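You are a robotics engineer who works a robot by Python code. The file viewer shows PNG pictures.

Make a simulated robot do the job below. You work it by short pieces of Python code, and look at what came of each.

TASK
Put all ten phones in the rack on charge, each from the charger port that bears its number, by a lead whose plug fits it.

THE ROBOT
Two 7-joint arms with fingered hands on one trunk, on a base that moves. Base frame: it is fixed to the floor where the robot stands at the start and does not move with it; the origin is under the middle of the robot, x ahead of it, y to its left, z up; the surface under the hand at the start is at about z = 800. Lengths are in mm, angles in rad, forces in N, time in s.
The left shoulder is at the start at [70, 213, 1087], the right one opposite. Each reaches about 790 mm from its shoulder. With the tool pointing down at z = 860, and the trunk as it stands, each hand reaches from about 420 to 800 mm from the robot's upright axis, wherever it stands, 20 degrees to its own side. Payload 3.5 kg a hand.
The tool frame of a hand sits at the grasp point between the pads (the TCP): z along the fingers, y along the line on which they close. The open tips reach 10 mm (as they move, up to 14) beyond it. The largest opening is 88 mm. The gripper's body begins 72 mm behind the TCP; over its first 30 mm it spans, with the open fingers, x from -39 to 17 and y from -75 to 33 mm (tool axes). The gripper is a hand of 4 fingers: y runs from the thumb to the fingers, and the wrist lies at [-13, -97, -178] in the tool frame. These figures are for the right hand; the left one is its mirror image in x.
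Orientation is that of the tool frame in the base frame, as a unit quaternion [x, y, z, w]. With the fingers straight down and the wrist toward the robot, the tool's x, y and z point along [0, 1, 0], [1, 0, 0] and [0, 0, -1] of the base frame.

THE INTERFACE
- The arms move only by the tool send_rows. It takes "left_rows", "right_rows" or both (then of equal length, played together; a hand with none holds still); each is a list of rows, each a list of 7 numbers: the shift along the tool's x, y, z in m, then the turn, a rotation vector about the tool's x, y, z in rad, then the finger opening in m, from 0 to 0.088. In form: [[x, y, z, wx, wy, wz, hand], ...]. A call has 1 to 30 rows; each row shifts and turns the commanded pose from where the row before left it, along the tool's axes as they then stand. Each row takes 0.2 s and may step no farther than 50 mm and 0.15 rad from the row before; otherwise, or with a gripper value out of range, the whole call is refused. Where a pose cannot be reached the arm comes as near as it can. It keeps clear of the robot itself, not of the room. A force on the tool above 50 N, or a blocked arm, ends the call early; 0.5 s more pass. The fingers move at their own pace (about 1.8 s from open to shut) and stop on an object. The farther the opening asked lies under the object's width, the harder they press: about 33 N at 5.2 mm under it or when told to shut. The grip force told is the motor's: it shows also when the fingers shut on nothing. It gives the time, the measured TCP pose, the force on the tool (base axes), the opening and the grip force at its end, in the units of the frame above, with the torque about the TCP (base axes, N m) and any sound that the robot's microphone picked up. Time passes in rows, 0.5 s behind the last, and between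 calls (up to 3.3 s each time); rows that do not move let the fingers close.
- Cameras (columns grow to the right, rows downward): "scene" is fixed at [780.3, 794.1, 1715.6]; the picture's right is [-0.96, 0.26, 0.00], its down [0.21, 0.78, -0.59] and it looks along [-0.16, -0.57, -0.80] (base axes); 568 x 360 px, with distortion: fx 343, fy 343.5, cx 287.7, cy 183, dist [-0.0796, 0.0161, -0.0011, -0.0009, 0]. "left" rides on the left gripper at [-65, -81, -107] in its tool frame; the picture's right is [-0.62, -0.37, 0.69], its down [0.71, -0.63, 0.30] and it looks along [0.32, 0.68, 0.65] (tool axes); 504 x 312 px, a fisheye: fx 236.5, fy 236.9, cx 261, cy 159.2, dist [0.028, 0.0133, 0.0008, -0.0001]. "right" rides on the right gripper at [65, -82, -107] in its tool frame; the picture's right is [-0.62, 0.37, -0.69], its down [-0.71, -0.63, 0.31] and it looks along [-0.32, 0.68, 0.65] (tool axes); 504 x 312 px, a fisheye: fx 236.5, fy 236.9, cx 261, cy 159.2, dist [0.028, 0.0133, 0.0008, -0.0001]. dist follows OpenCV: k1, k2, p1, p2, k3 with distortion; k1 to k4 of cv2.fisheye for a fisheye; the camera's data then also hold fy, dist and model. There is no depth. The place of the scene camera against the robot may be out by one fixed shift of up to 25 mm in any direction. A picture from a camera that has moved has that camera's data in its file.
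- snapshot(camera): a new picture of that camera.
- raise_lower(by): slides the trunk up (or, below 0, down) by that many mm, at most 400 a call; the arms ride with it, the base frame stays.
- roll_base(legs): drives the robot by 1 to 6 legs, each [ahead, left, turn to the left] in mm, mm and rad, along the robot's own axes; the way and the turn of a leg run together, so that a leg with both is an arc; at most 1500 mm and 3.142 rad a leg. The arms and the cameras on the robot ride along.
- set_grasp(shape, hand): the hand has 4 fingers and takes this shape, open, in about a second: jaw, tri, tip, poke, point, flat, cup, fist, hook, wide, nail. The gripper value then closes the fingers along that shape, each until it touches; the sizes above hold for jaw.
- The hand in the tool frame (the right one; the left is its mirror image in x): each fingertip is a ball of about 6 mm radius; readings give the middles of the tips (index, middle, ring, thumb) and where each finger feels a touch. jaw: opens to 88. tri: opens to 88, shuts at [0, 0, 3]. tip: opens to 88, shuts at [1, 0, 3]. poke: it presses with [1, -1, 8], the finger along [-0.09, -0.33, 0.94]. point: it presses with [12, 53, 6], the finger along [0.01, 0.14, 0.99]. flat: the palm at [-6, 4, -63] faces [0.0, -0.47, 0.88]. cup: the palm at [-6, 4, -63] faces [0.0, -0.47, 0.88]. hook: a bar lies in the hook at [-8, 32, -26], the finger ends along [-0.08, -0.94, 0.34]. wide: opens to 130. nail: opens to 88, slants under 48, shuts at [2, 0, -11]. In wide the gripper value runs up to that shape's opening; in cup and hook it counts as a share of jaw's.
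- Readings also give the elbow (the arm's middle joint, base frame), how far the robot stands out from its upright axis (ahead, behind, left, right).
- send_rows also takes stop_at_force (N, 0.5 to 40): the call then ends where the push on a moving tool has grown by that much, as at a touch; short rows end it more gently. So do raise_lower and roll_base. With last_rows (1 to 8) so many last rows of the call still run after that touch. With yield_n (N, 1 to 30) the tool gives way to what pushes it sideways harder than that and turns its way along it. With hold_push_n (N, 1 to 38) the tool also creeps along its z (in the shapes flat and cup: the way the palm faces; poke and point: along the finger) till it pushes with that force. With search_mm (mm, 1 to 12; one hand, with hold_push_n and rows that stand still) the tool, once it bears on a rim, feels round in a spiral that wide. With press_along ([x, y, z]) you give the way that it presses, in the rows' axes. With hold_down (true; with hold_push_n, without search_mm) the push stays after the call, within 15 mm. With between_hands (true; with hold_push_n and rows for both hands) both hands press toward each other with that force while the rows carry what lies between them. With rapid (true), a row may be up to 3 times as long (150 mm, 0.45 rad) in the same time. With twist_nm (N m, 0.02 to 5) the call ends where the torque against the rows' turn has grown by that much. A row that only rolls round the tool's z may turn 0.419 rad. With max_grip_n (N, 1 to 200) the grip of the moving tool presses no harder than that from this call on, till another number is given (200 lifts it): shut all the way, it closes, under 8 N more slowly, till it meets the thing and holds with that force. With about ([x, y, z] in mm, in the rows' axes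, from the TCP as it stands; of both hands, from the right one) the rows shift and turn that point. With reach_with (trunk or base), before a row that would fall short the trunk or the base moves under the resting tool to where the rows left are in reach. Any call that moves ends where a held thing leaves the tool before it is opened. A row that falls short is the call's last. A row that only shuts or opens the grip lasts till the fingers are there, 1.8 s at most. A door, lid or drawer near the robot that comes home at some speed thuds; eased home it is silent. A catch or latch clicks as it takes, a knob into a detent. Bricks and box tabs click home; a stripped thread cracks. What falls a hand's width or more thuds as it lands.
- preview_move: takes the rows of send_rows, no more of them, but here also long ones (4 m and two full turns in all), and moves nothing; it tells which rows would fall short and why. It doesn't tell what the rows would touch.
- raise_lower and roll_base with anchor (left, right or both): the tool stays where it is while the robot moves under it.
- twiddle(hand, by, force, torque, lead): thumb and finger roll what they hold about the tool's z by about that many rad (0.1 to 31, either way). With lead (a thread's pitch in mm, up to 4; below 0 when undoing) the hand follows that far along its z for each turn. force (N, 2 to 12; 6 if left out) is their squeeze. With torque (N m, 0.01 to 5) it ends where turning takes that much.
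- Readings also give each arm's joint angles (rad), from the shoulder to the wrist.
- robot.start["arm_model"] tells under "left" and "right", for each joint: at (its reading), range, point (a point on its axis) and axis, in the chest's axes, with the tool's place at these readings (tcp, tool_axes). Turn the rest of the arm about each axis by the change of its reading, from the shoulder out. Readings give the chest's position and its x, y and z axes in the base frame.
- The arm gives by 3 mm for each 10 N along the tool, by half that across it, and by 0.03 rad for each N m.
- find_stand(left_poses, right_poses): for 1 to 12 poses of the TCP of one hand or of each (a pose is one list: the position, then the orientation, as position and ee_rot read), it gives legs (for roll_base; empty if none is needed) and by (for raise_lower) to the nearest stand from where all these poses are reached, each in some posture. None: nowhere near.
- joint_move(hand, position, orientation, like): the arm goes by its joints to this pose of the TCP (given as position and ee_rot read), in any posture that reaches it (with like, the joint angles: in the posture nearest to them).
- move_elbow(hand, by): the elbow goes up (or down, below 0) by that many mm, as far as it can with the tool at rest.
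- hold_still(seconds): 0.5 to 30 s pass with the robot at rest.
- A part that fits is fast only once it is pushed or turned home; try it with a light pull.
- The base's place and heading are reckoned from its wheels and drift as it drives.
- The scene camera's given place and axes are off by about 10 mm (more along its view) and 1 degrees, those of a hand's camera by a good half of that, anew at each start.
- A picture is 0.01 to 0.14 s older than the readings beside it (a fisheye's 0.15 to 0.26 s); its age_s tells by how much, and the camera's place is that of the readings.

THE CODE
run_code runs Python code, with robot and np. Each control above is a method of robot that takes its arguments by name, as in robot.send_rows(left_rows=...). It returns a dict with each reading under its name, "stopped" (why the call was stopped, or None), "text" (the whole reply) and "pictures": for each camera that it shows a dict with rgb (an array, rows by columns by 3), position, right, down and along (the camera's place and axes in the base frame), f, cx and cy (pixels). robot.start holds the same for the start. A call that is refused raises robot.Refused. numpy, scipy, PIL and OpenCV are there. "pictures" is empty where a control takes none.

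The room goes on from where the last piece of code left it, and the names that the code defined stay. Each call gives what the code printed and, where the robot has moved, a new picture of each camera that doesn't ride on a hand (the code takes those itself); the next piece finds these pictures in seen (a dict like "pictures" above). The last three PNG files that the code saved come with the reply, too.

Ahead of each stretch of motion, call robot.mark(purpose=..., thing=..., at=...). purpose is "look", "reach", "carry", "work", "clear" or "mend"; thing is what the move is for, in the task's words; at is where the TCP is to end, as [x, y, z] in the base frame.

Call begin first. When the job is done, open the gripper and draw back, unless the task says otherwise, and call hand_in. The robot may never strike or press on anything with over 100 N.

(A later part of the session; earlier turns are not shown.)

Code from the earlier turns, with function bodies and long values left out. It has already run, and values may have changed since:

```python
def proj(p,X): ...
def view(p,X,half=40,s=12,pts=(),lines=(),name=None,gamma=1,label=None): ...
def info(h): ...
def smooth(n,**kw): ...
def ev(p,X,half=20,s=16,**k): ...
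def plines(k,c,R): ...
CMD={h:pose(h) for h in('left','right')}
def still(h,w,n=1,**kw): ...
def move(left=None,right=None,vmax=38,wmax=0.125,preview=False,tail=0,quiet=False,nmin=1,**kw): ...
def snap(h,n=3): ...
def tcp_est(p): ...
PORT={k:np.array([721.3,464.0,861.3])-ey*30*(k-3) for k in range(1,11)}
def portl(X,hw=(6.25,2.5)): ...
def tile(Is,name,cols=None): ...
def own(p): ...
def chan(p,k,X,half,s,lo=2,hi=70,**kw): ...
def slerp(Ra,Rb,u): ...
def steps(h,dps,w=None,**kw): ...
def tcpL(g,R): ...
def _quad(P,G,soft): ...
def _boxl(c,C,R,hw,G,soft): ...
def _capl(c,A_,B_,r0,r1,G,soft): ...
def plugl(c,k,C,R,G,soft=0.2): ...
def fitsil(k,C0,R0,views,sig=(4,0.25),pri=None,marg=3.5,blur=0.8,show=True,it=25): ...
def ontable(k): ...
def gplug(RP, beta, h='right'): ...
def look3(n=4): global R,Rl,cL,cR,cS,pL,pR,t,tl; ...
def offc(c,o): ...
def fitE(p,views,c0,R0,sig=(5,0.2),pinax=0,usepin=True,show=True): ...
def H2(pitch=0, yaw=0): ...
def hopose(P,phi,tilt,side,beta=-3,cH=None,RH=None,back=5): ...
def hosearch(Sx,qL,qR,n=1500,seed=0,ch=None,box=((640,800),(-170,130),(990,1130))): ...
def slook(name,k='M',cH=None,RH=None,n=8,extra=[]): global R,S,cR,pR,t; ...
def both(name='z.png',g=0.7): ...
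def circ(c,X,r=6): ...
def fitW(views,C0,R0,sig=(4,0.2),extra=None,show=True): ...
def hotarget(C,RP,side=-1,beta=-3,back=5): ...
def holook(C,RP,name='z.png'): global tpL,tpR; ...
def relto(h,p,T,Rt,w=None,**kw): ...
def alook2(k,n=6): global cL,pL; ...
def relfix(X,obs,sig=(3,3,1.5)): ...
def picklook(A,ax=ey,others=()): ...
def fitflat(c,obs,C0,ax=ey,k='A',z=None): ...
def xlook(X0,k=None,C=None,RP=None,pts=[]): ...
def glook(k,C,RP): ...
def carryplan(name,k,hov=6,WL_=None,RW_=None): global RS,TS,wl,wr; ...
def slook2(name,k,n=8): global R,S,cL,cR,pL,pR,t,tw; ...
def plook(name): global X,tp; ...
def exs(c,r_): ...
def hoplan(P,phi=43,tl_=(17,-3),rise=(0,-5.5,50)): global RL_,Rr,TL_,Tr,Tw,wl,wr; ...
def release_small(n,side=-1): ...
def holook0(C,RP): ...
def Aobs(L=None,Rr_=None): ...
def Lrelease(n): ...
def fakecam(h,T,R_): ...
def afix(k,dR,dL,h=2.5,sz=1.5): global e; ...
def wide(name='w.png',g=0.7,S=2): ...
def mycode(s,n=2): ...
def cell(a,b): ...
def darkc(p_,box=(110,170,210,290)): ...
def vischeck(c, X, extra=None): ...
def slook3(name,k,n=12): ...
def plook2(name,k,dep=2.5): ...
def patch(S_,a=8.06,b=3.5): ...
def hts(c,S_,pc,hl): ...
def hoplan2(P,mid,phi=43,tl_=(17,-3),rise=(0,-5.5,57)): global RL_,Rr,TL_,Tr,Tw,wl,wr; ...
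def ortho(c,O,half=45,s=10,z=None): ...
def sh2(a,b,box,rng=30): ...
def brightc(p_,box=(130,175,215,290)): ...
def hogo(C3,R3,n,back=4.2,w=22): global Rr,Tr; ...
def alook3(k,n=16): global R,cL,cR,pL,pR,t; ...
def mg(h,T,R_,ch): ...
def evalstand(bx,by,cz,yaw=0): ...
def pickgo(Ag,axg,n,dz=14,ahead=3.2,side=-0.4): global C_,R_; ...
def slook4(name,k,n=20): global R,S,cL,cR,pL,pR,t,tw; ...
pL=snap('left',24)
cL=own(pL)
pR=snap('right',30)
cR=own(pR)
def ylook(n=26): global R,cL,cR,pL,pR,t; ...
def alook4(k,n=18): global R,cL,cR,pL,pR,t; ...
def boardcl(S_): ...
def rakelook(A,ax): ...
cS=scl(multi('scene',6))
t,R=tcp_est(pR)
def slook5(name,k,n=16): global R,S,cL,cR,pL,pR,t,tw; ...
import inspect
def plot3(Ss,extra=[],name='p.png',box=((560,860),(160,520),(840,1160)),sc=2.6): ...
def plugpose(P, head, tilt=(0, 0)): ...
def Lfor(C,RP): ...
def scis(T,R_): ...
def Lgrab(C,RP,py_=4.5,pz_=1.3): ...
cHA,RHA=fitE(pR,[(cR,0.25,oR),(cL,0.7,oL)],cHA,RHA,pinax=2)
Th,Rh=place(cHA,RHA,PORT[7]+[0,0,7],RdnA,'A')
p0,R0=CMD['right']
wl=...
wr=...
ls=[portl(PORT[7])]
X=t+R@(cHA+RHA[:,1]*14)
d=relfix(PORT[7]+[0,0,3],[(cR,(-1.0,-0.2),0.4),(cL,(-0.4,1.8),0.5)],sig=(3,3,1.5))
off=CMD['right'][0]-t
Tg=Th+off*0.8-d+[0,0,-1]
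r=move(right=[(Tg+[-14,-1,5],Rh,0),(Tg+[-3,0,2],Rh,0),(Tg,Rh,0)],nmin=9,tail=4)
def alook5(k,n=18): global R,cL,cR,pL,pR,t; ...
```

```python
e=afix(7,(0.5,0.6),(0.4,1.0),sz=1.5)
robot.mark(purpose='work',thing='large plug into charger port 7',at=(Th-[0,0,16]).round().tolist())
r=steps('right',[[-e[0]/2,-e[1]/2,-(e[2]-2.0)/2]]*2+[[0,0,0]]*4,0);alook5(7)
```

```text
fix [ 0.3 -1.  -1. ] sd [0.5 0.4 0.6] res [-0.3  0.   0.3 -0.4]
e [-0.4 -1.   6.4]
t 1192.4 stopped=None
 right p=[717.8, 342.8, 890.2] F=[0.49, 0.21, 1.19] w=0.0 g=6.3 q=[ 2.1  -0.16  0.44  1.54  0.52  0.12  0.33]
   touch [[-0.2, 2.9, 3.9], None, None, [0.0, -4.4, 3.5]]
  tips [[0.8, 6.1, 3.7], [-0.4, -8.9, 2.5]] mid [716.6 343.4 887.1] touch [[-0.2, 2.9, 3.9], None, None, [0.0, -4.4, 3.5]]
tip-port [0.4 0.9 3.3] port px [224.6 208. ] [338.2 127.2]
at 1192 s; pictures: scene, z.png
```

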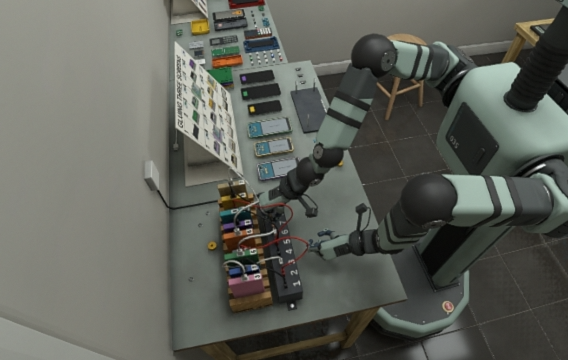

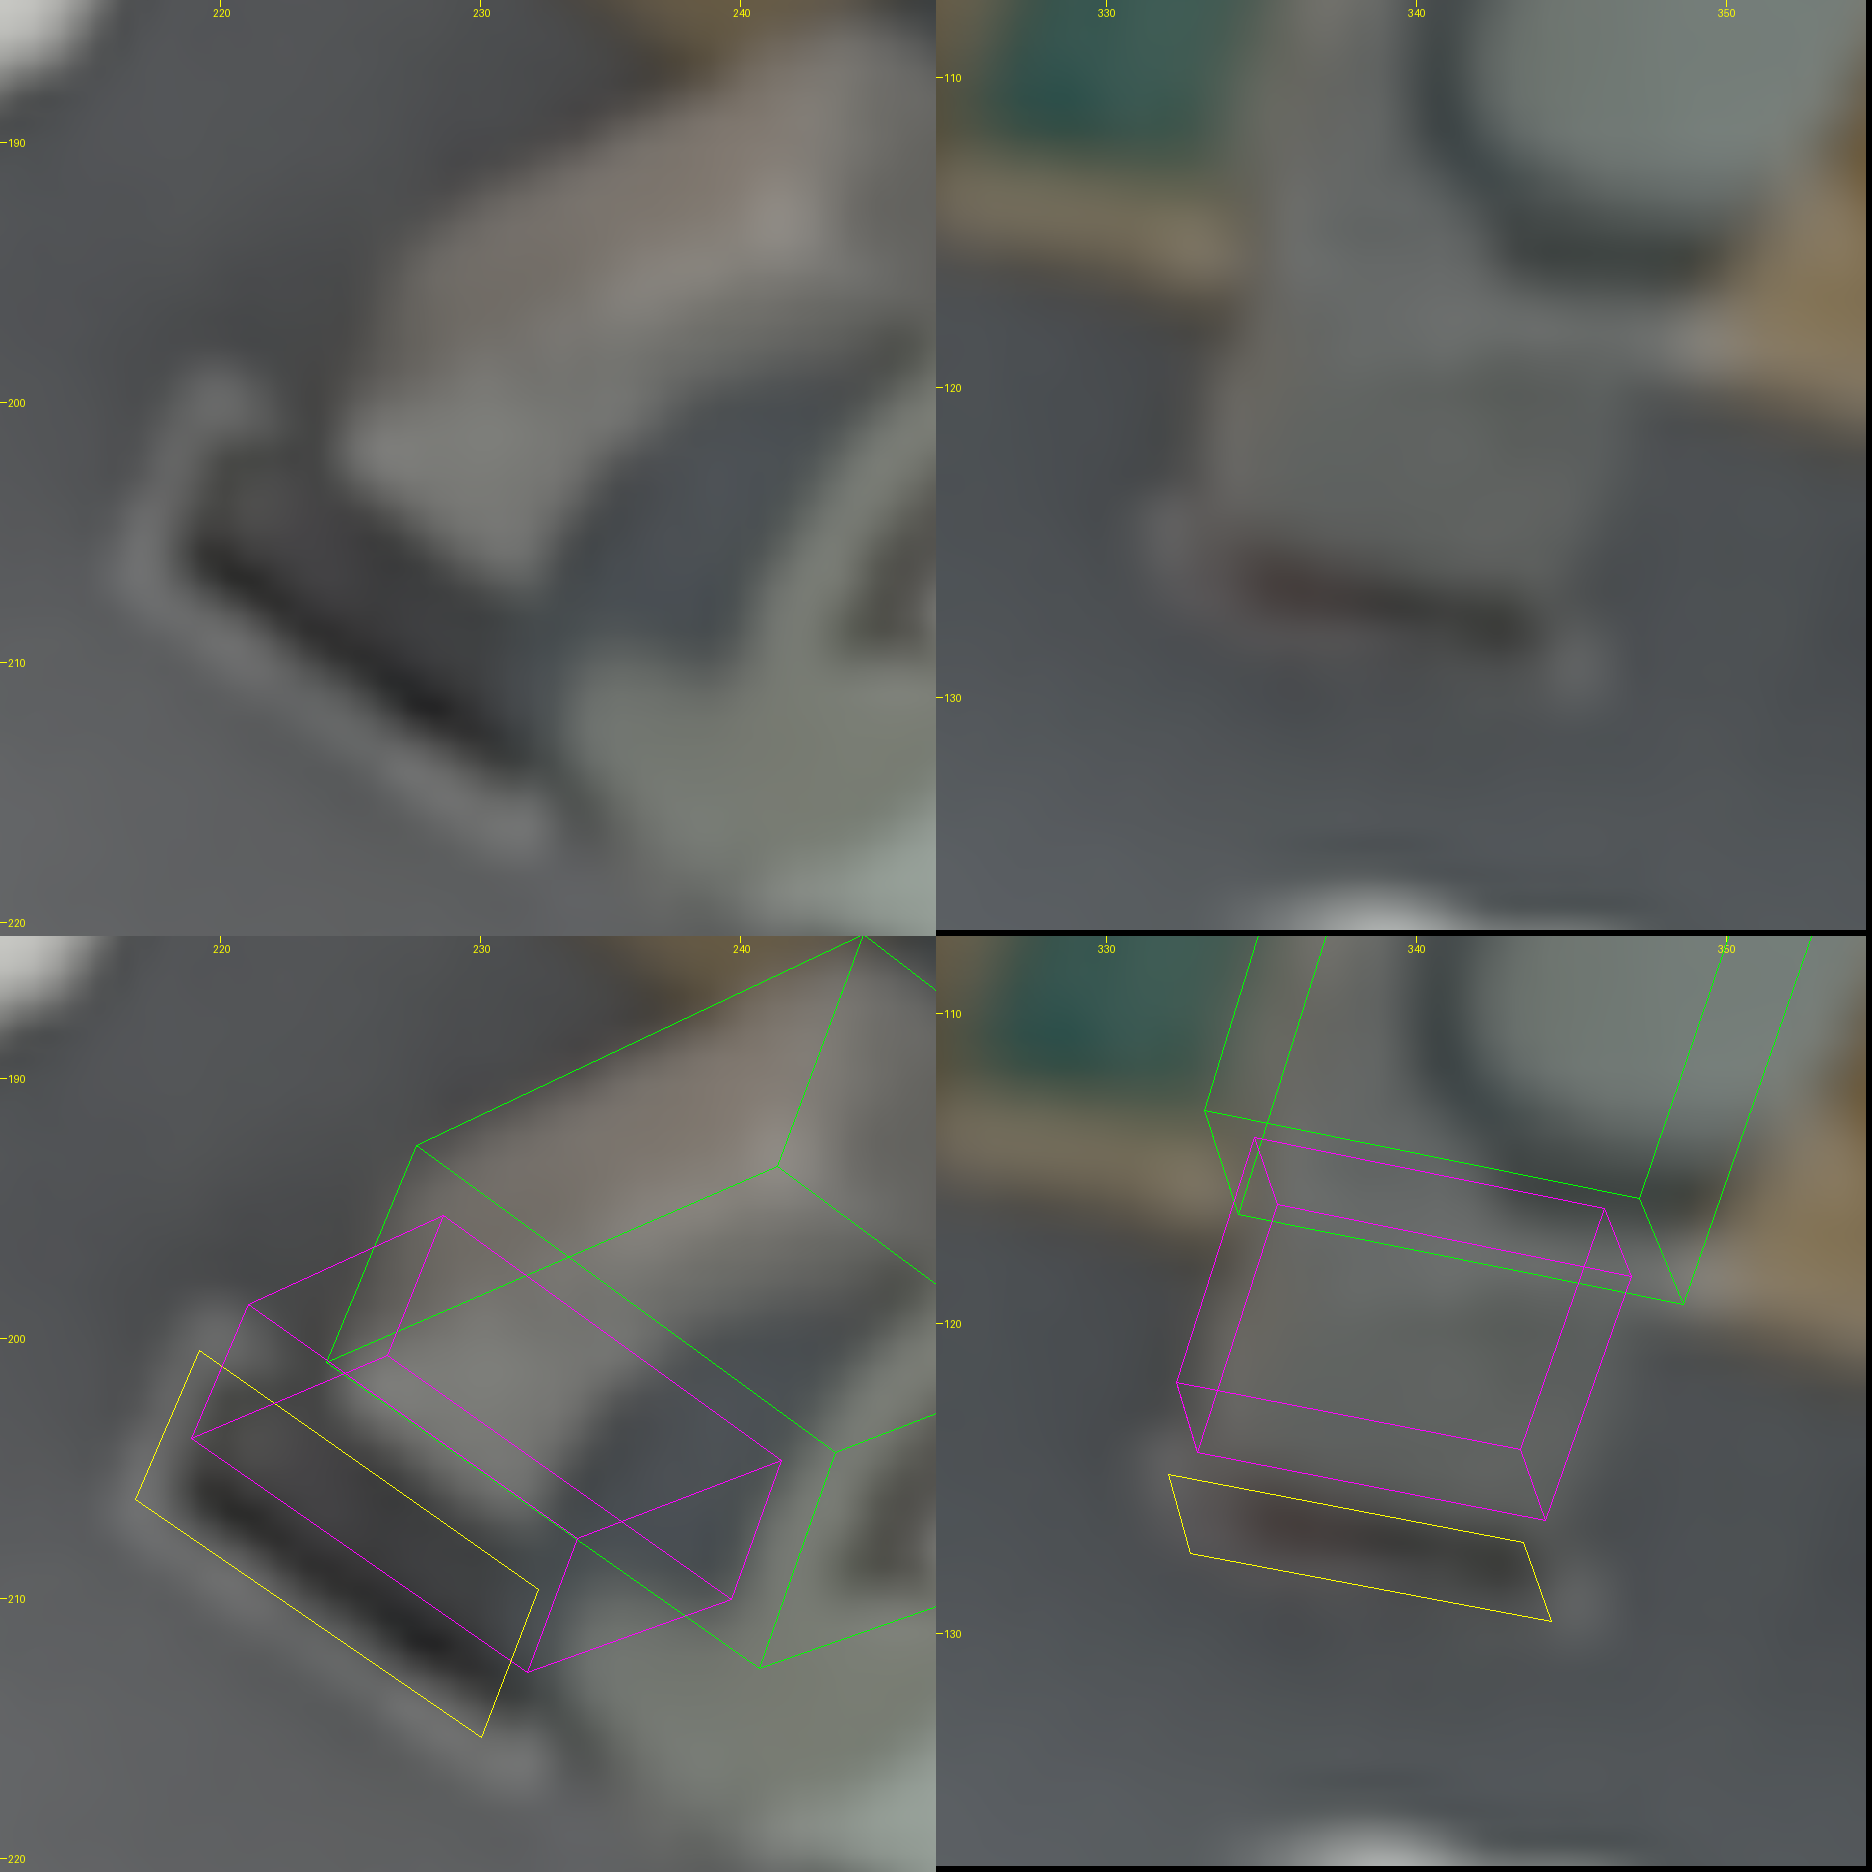

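```python
e=afix(7,(-0.3,0.6),(0.3,1.1),sz=1.5)
r=steps('right',[[-e[0]*.8,-e[1]*.8,-0.8]]+[[0,0,-1.4]]*6,0,stop_at_force=2.5,max_grip_n=7);print(r.get('heard'));r=still('right',0,2);print(r.get('heard'),r['right_contact_force']);info('right');alook5(7)
```

```text
fix [ 0.  -0.6 -1.1] sd [0.5 0.4 0.6] res [ 0.1  0.2 -0.3 -0.3]
e [0.5 0.3 2.2]
t 1194.2 stopped=stopped in row 6 (right hand): the force on the tool changed by as much as was asked; the commanded pose now lies on the row's line, as far along as the tool got
 right p=[717.2, 340.2, 886.8] F=[0.8, 0.1, 1.0] w=0.1 g=7.1 q=[ 2.09 -0.16  0.44  1.54  0.51  0.13  0.33]
   touch [[-0.6, 2.0, 4.6], None, None, [0.3, -5.2, 3.5]]
  tips [[0.8, 6.1, 3.7], [-0.4, -8.9, 2.5]] mid [716.  340.8 883.7] touch [[-0.6, 2.0, 4.6], None, None, [0.3, -5.2, 3.5]]
None
None [0.7, 0.6, 0.7]
  tips [[0.8, 6.1, 3.7], [-0.4, -8.9, 2.5]] mid [716.  340.8 883.7] touch [[-0.2, 3.0, 4.5], None, None, [0.1, -4.6, 4.6]]
tip-port [ 0.1 -0.3  0.2] port px [226.  205.8] [338.2 127.3]
at 1195 s; pictures: scene, z.png
```

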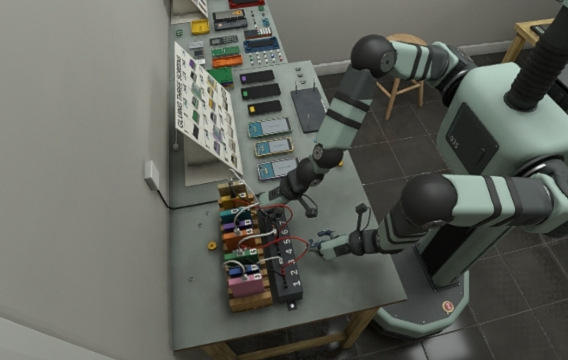

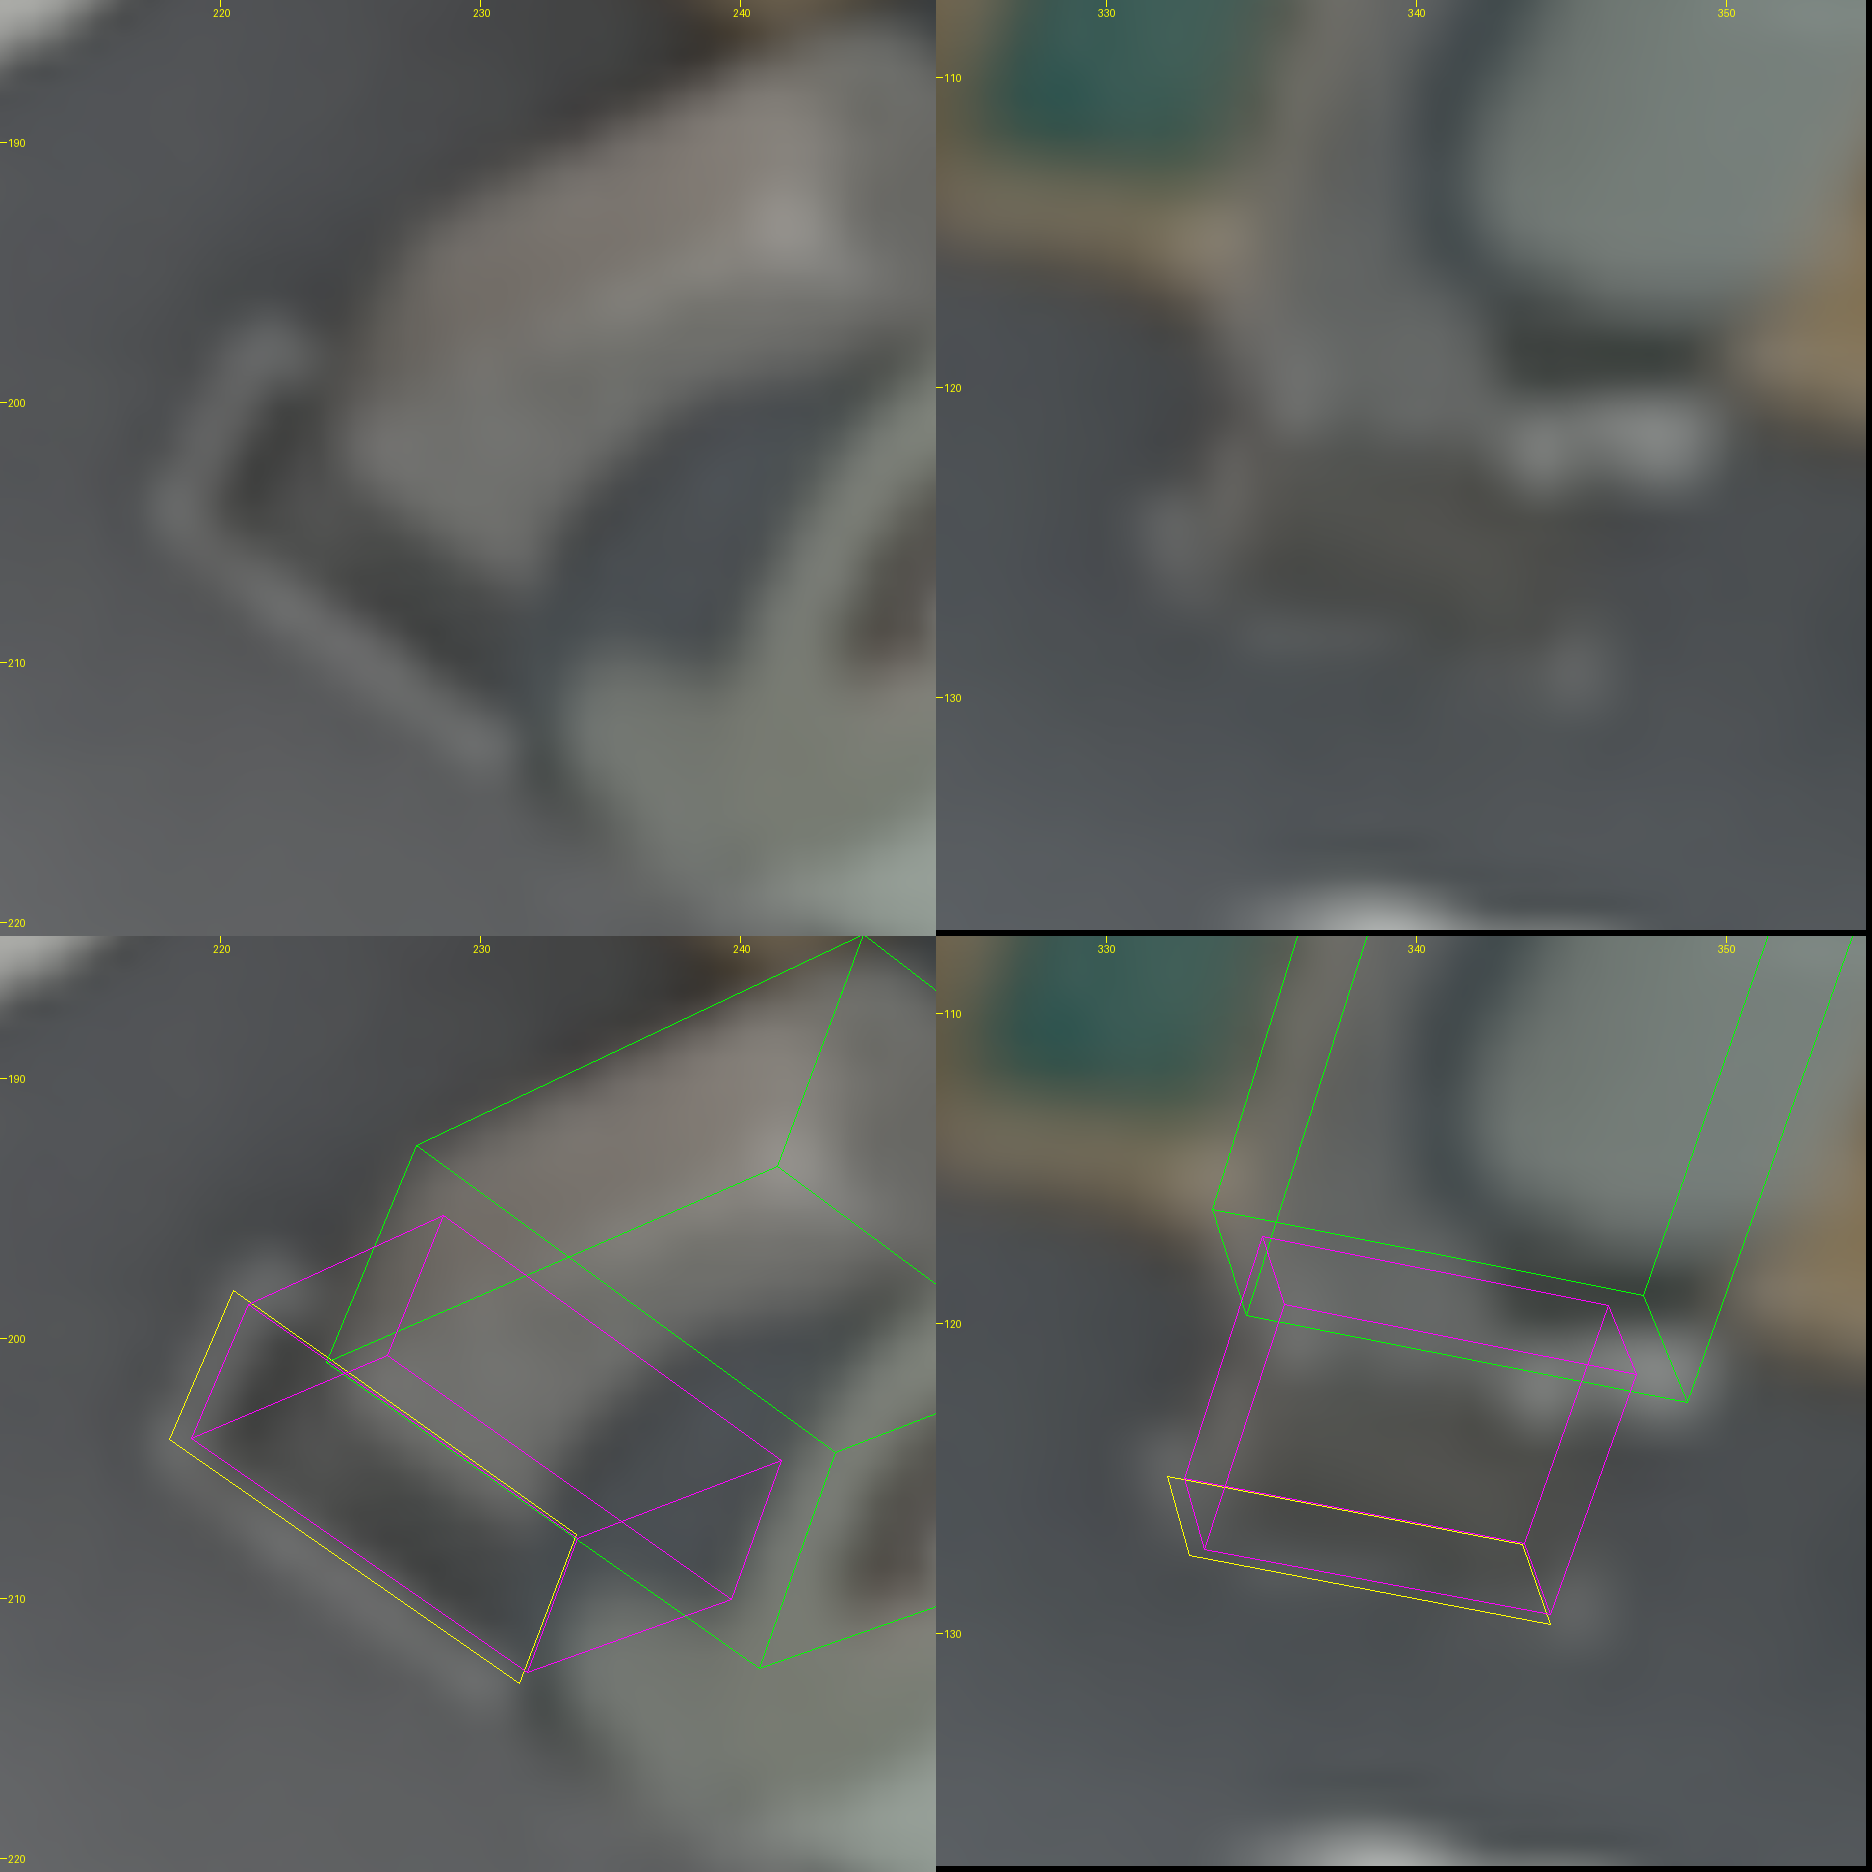

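```python
r=steps('right',[[0.1,0.3,-1.5],[0,0.2,-1.5],[0,0,-1.5],[0,0,-1.5]]+[[0,0,0]]*3,0,max_grip_n=8.5);print(r.get('heard'));alook5(7,10)
```

```text
t 1196.1 stopped=None
 right p=[719.6, 343.5, 884.5] F=[-0.12, -0.78, 9.63] w=0.0 g=8.5 q=[ 2.08 -0.17  0.44  1.53  0.52  0.13  0.33]
   touch [[5.7, 1.8, 3.8], None, None, [1.0, -5.0, 3.1]]
  tips [[6.6, 4.9, 4.0], [0.6, -9.5, 2.3]] mid [718.1 347.6 881.5] touch [[5.7, 1.8, 3.8], None, None, [1.0, -5.0, 3.1]]
None
tip-port [ 1.8  1.  -1.1] port px [227.7 208.4] [337.7 127.3]
at 1196 s; pictures: scene, z.png
```

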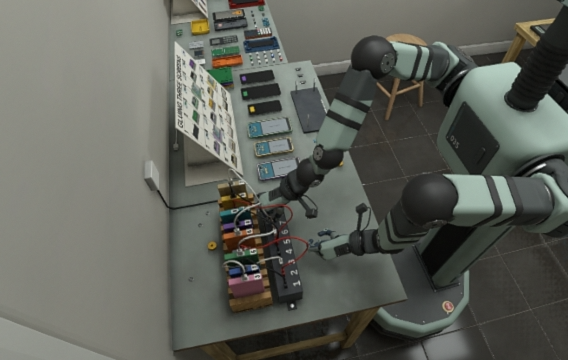

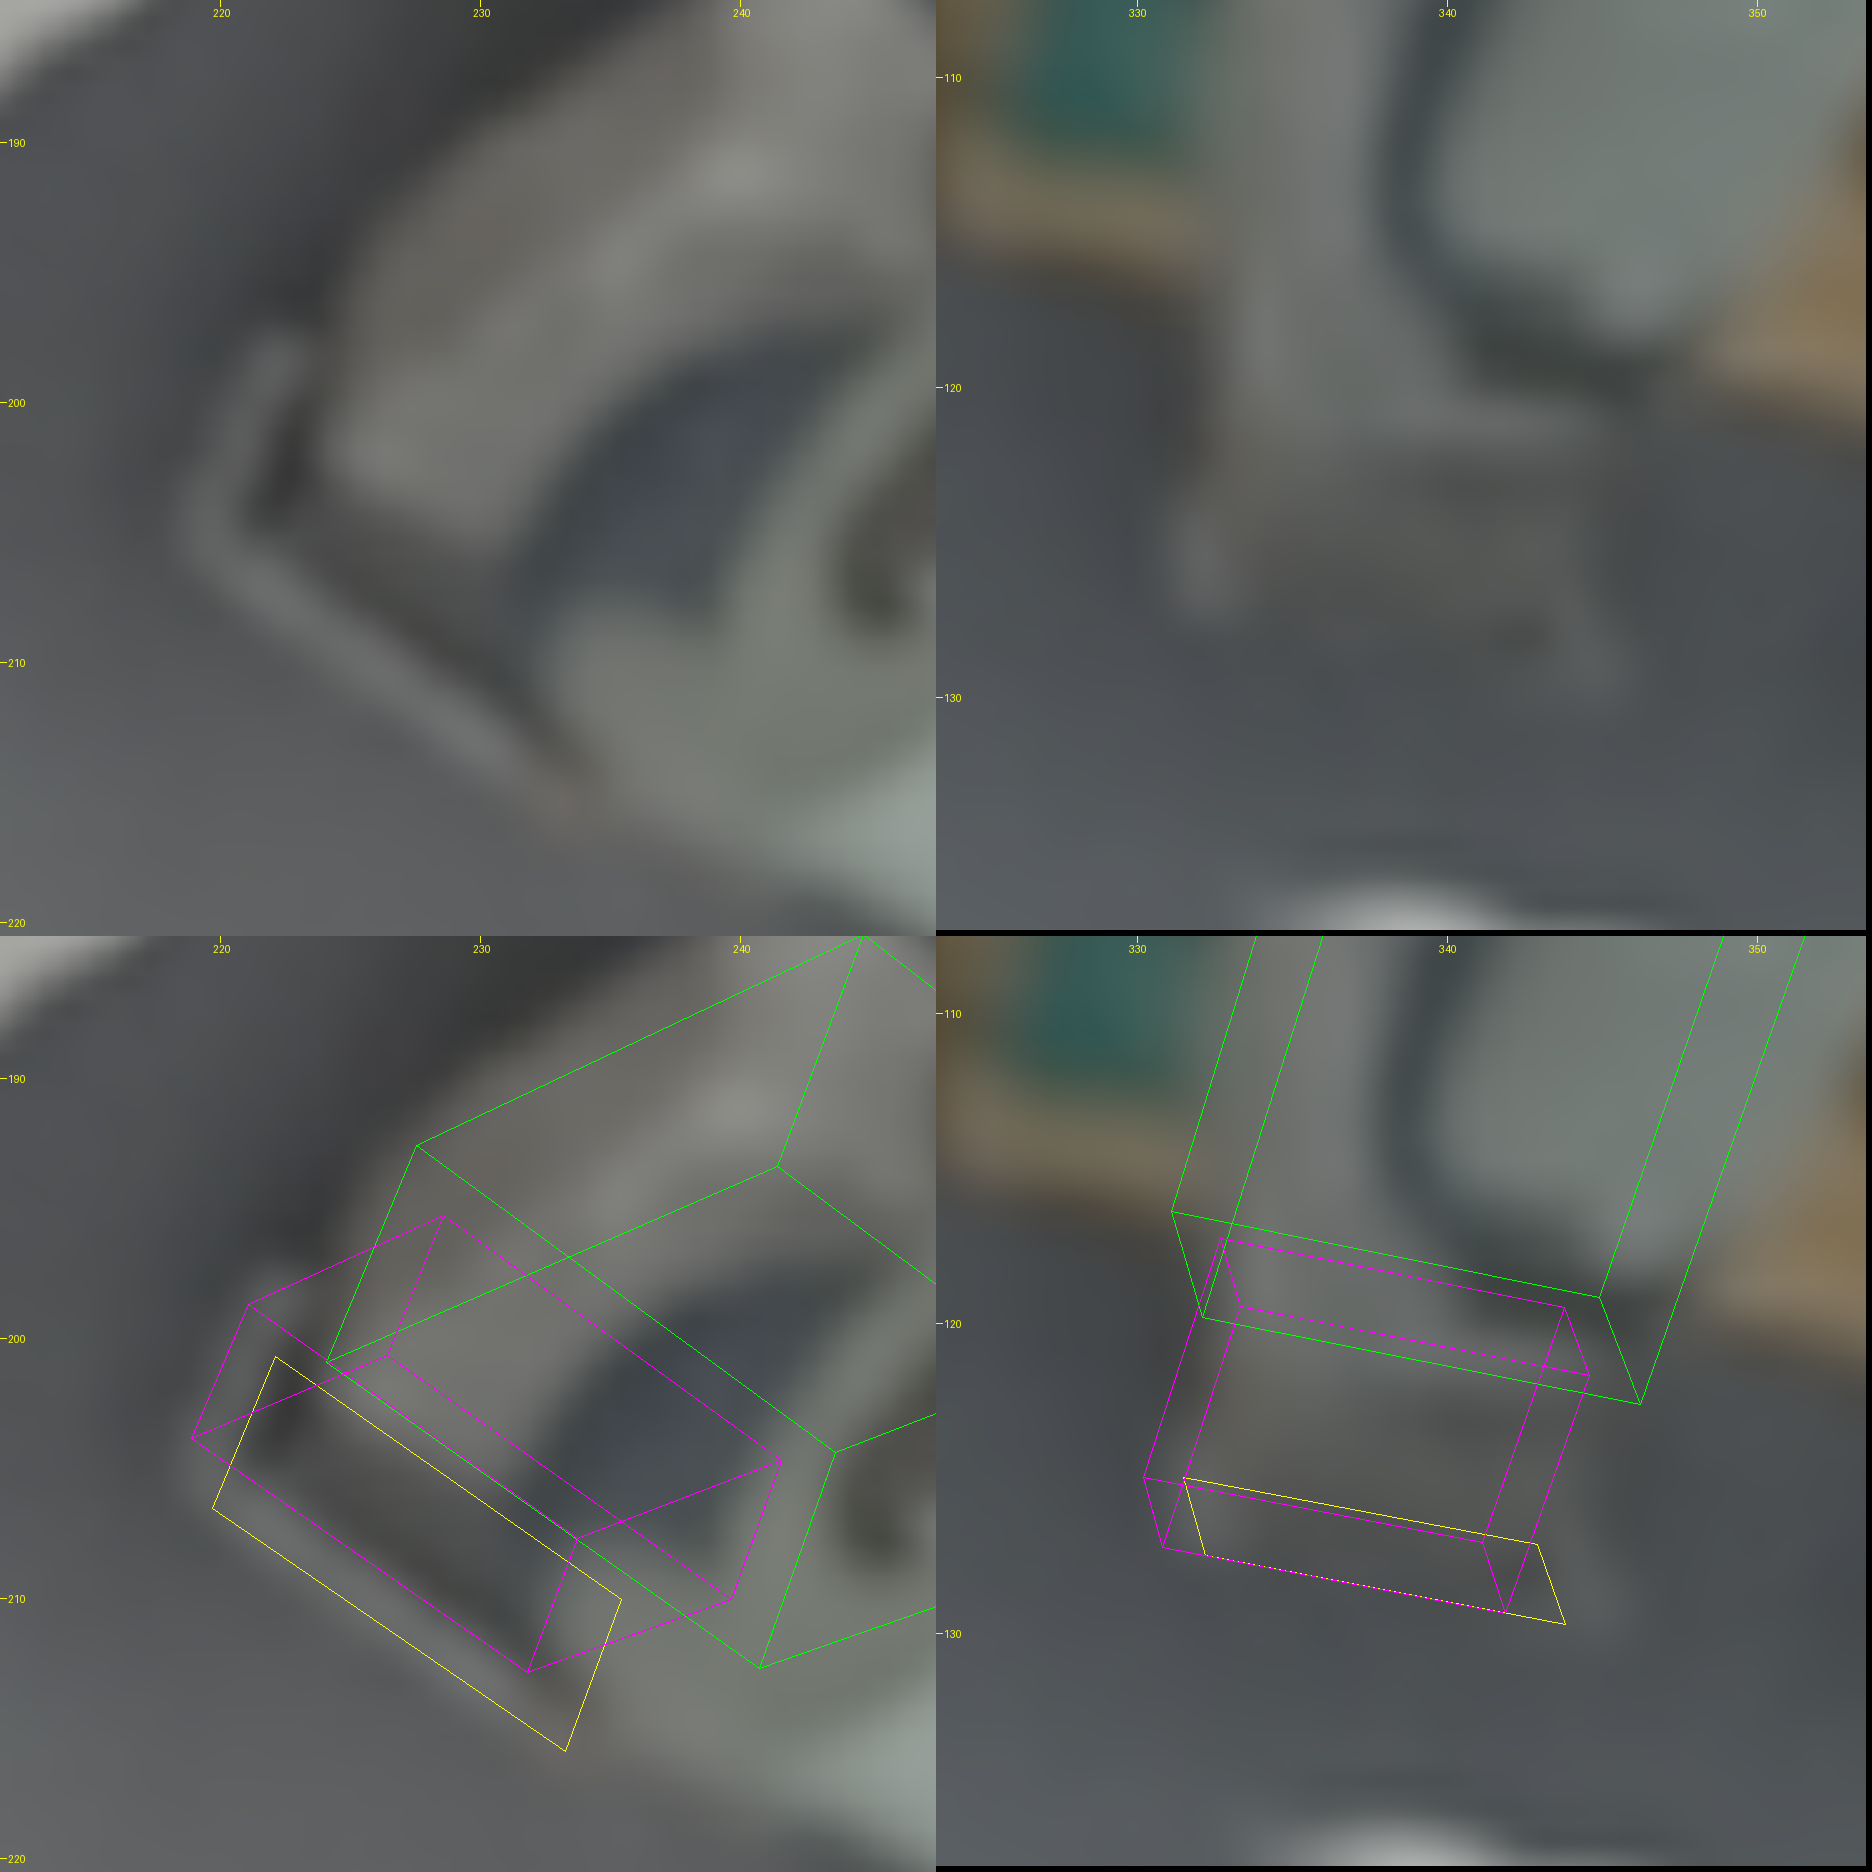

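```python
r=steps('right',[[-0.5,-1.1,1.0],[-0.5,-1.1,0.5],[-0.3,-0.9,0]]+[[0,0,0]]*4,0,max_grip_n=8.5);print(r.get('heard'));alook5(7,12)
```

```text
t 1197.6 stopped=None
 right p=[717.7, 341.0, 886.1] F=[0.63, 0.89, 6.48] w=0.0 g=8.6 q=[ 2.09 -0.16  0.44  1.54  0.51  0.14  0.33]
   touch [[6.4, 1.8, 4.0], None, None, [1.6, -5.6, 2.8]]
  tips [[6.6, 4.9, 4.0], [0.5, -9.1, 3.5]] mid [716.4 345.1 882.6] touch [[6.4, 1.8, 4.0], None, None, [1.6, -5.6, 2.8]]
None
tip-port [ 0.2 -1.  -1. ] port px [226.1 205. ] [338.  127.6]
at 1198 s; pictures: scene, z.png
```

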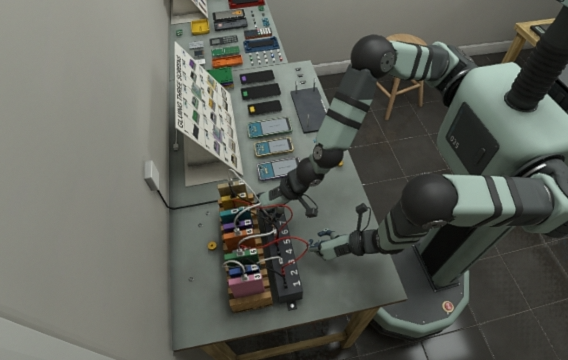

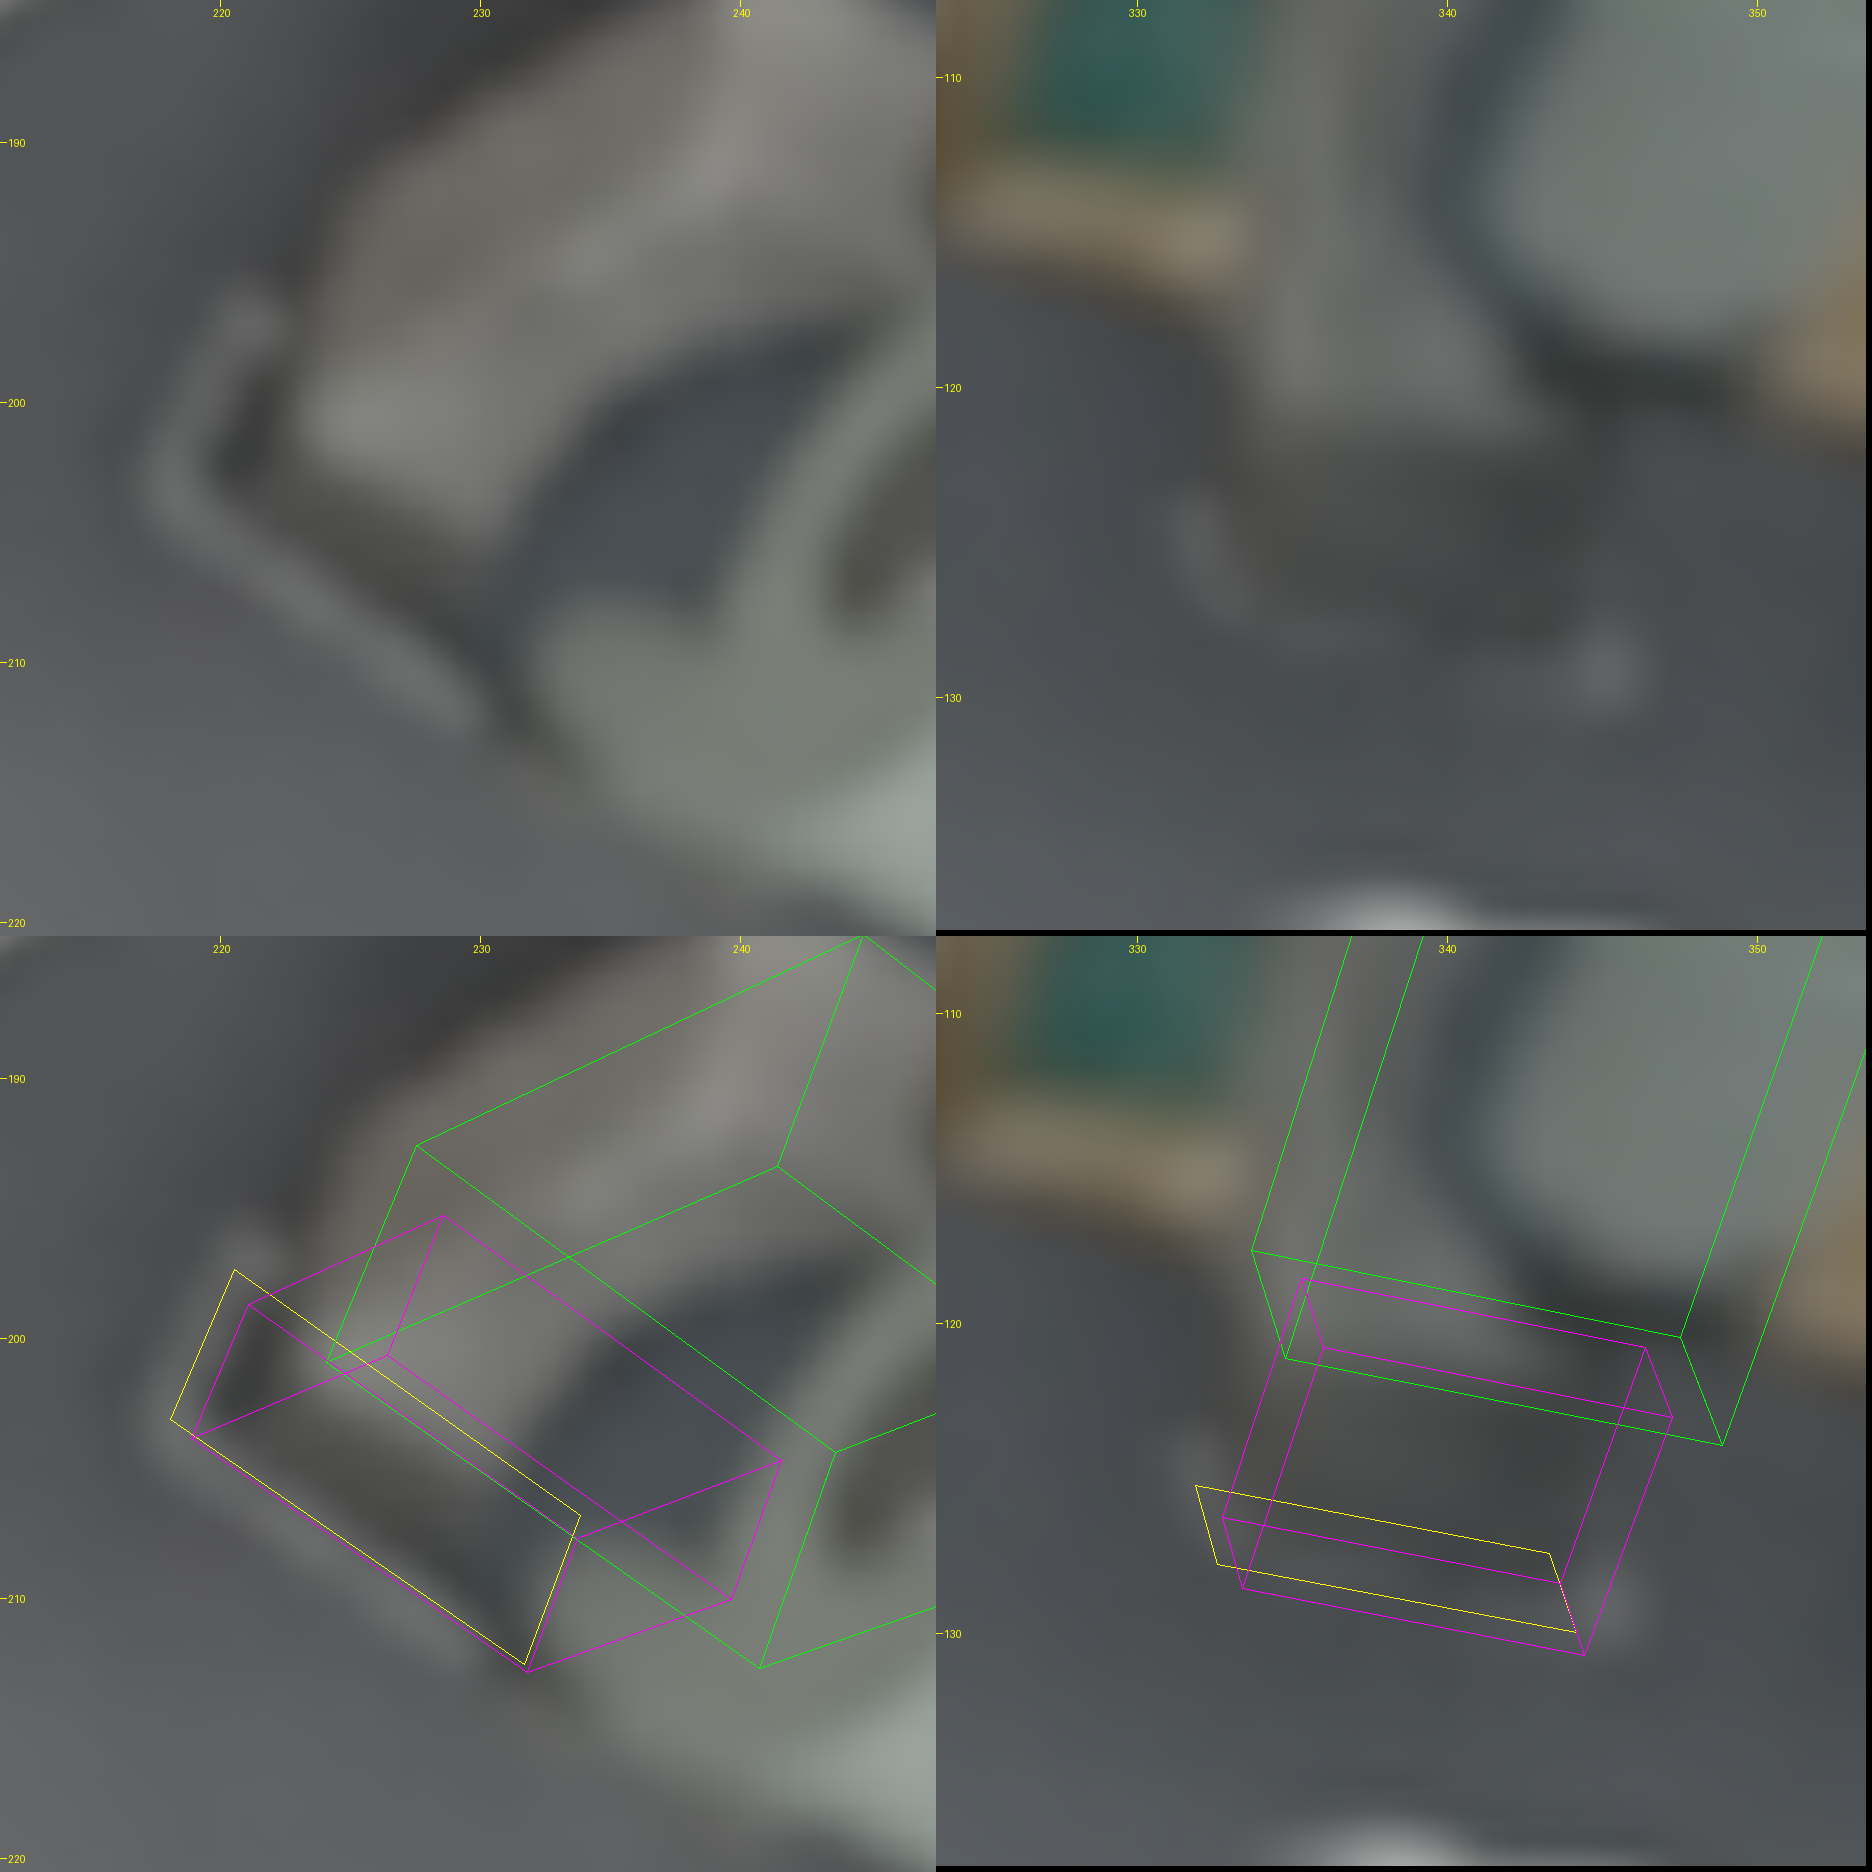

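```python
pR=snap('right',24);cR=own(pR);pL=snap('left',24);cL=own(pL);t,R=tcp_est(pR)
X=PORT[7]+[0,0,12]
tile([chan(cR,(.3,.4,.3),(233,197),21,22,lo=2,hi=92),chan(cL,(.3,.4,.3),X,19,24,lo=3,hi=92),ev(cR,(233,197),21,22),ev(cL,X,19,24)],'z.png',2)
```

```text
at 1198 s; pictures: z.png
```

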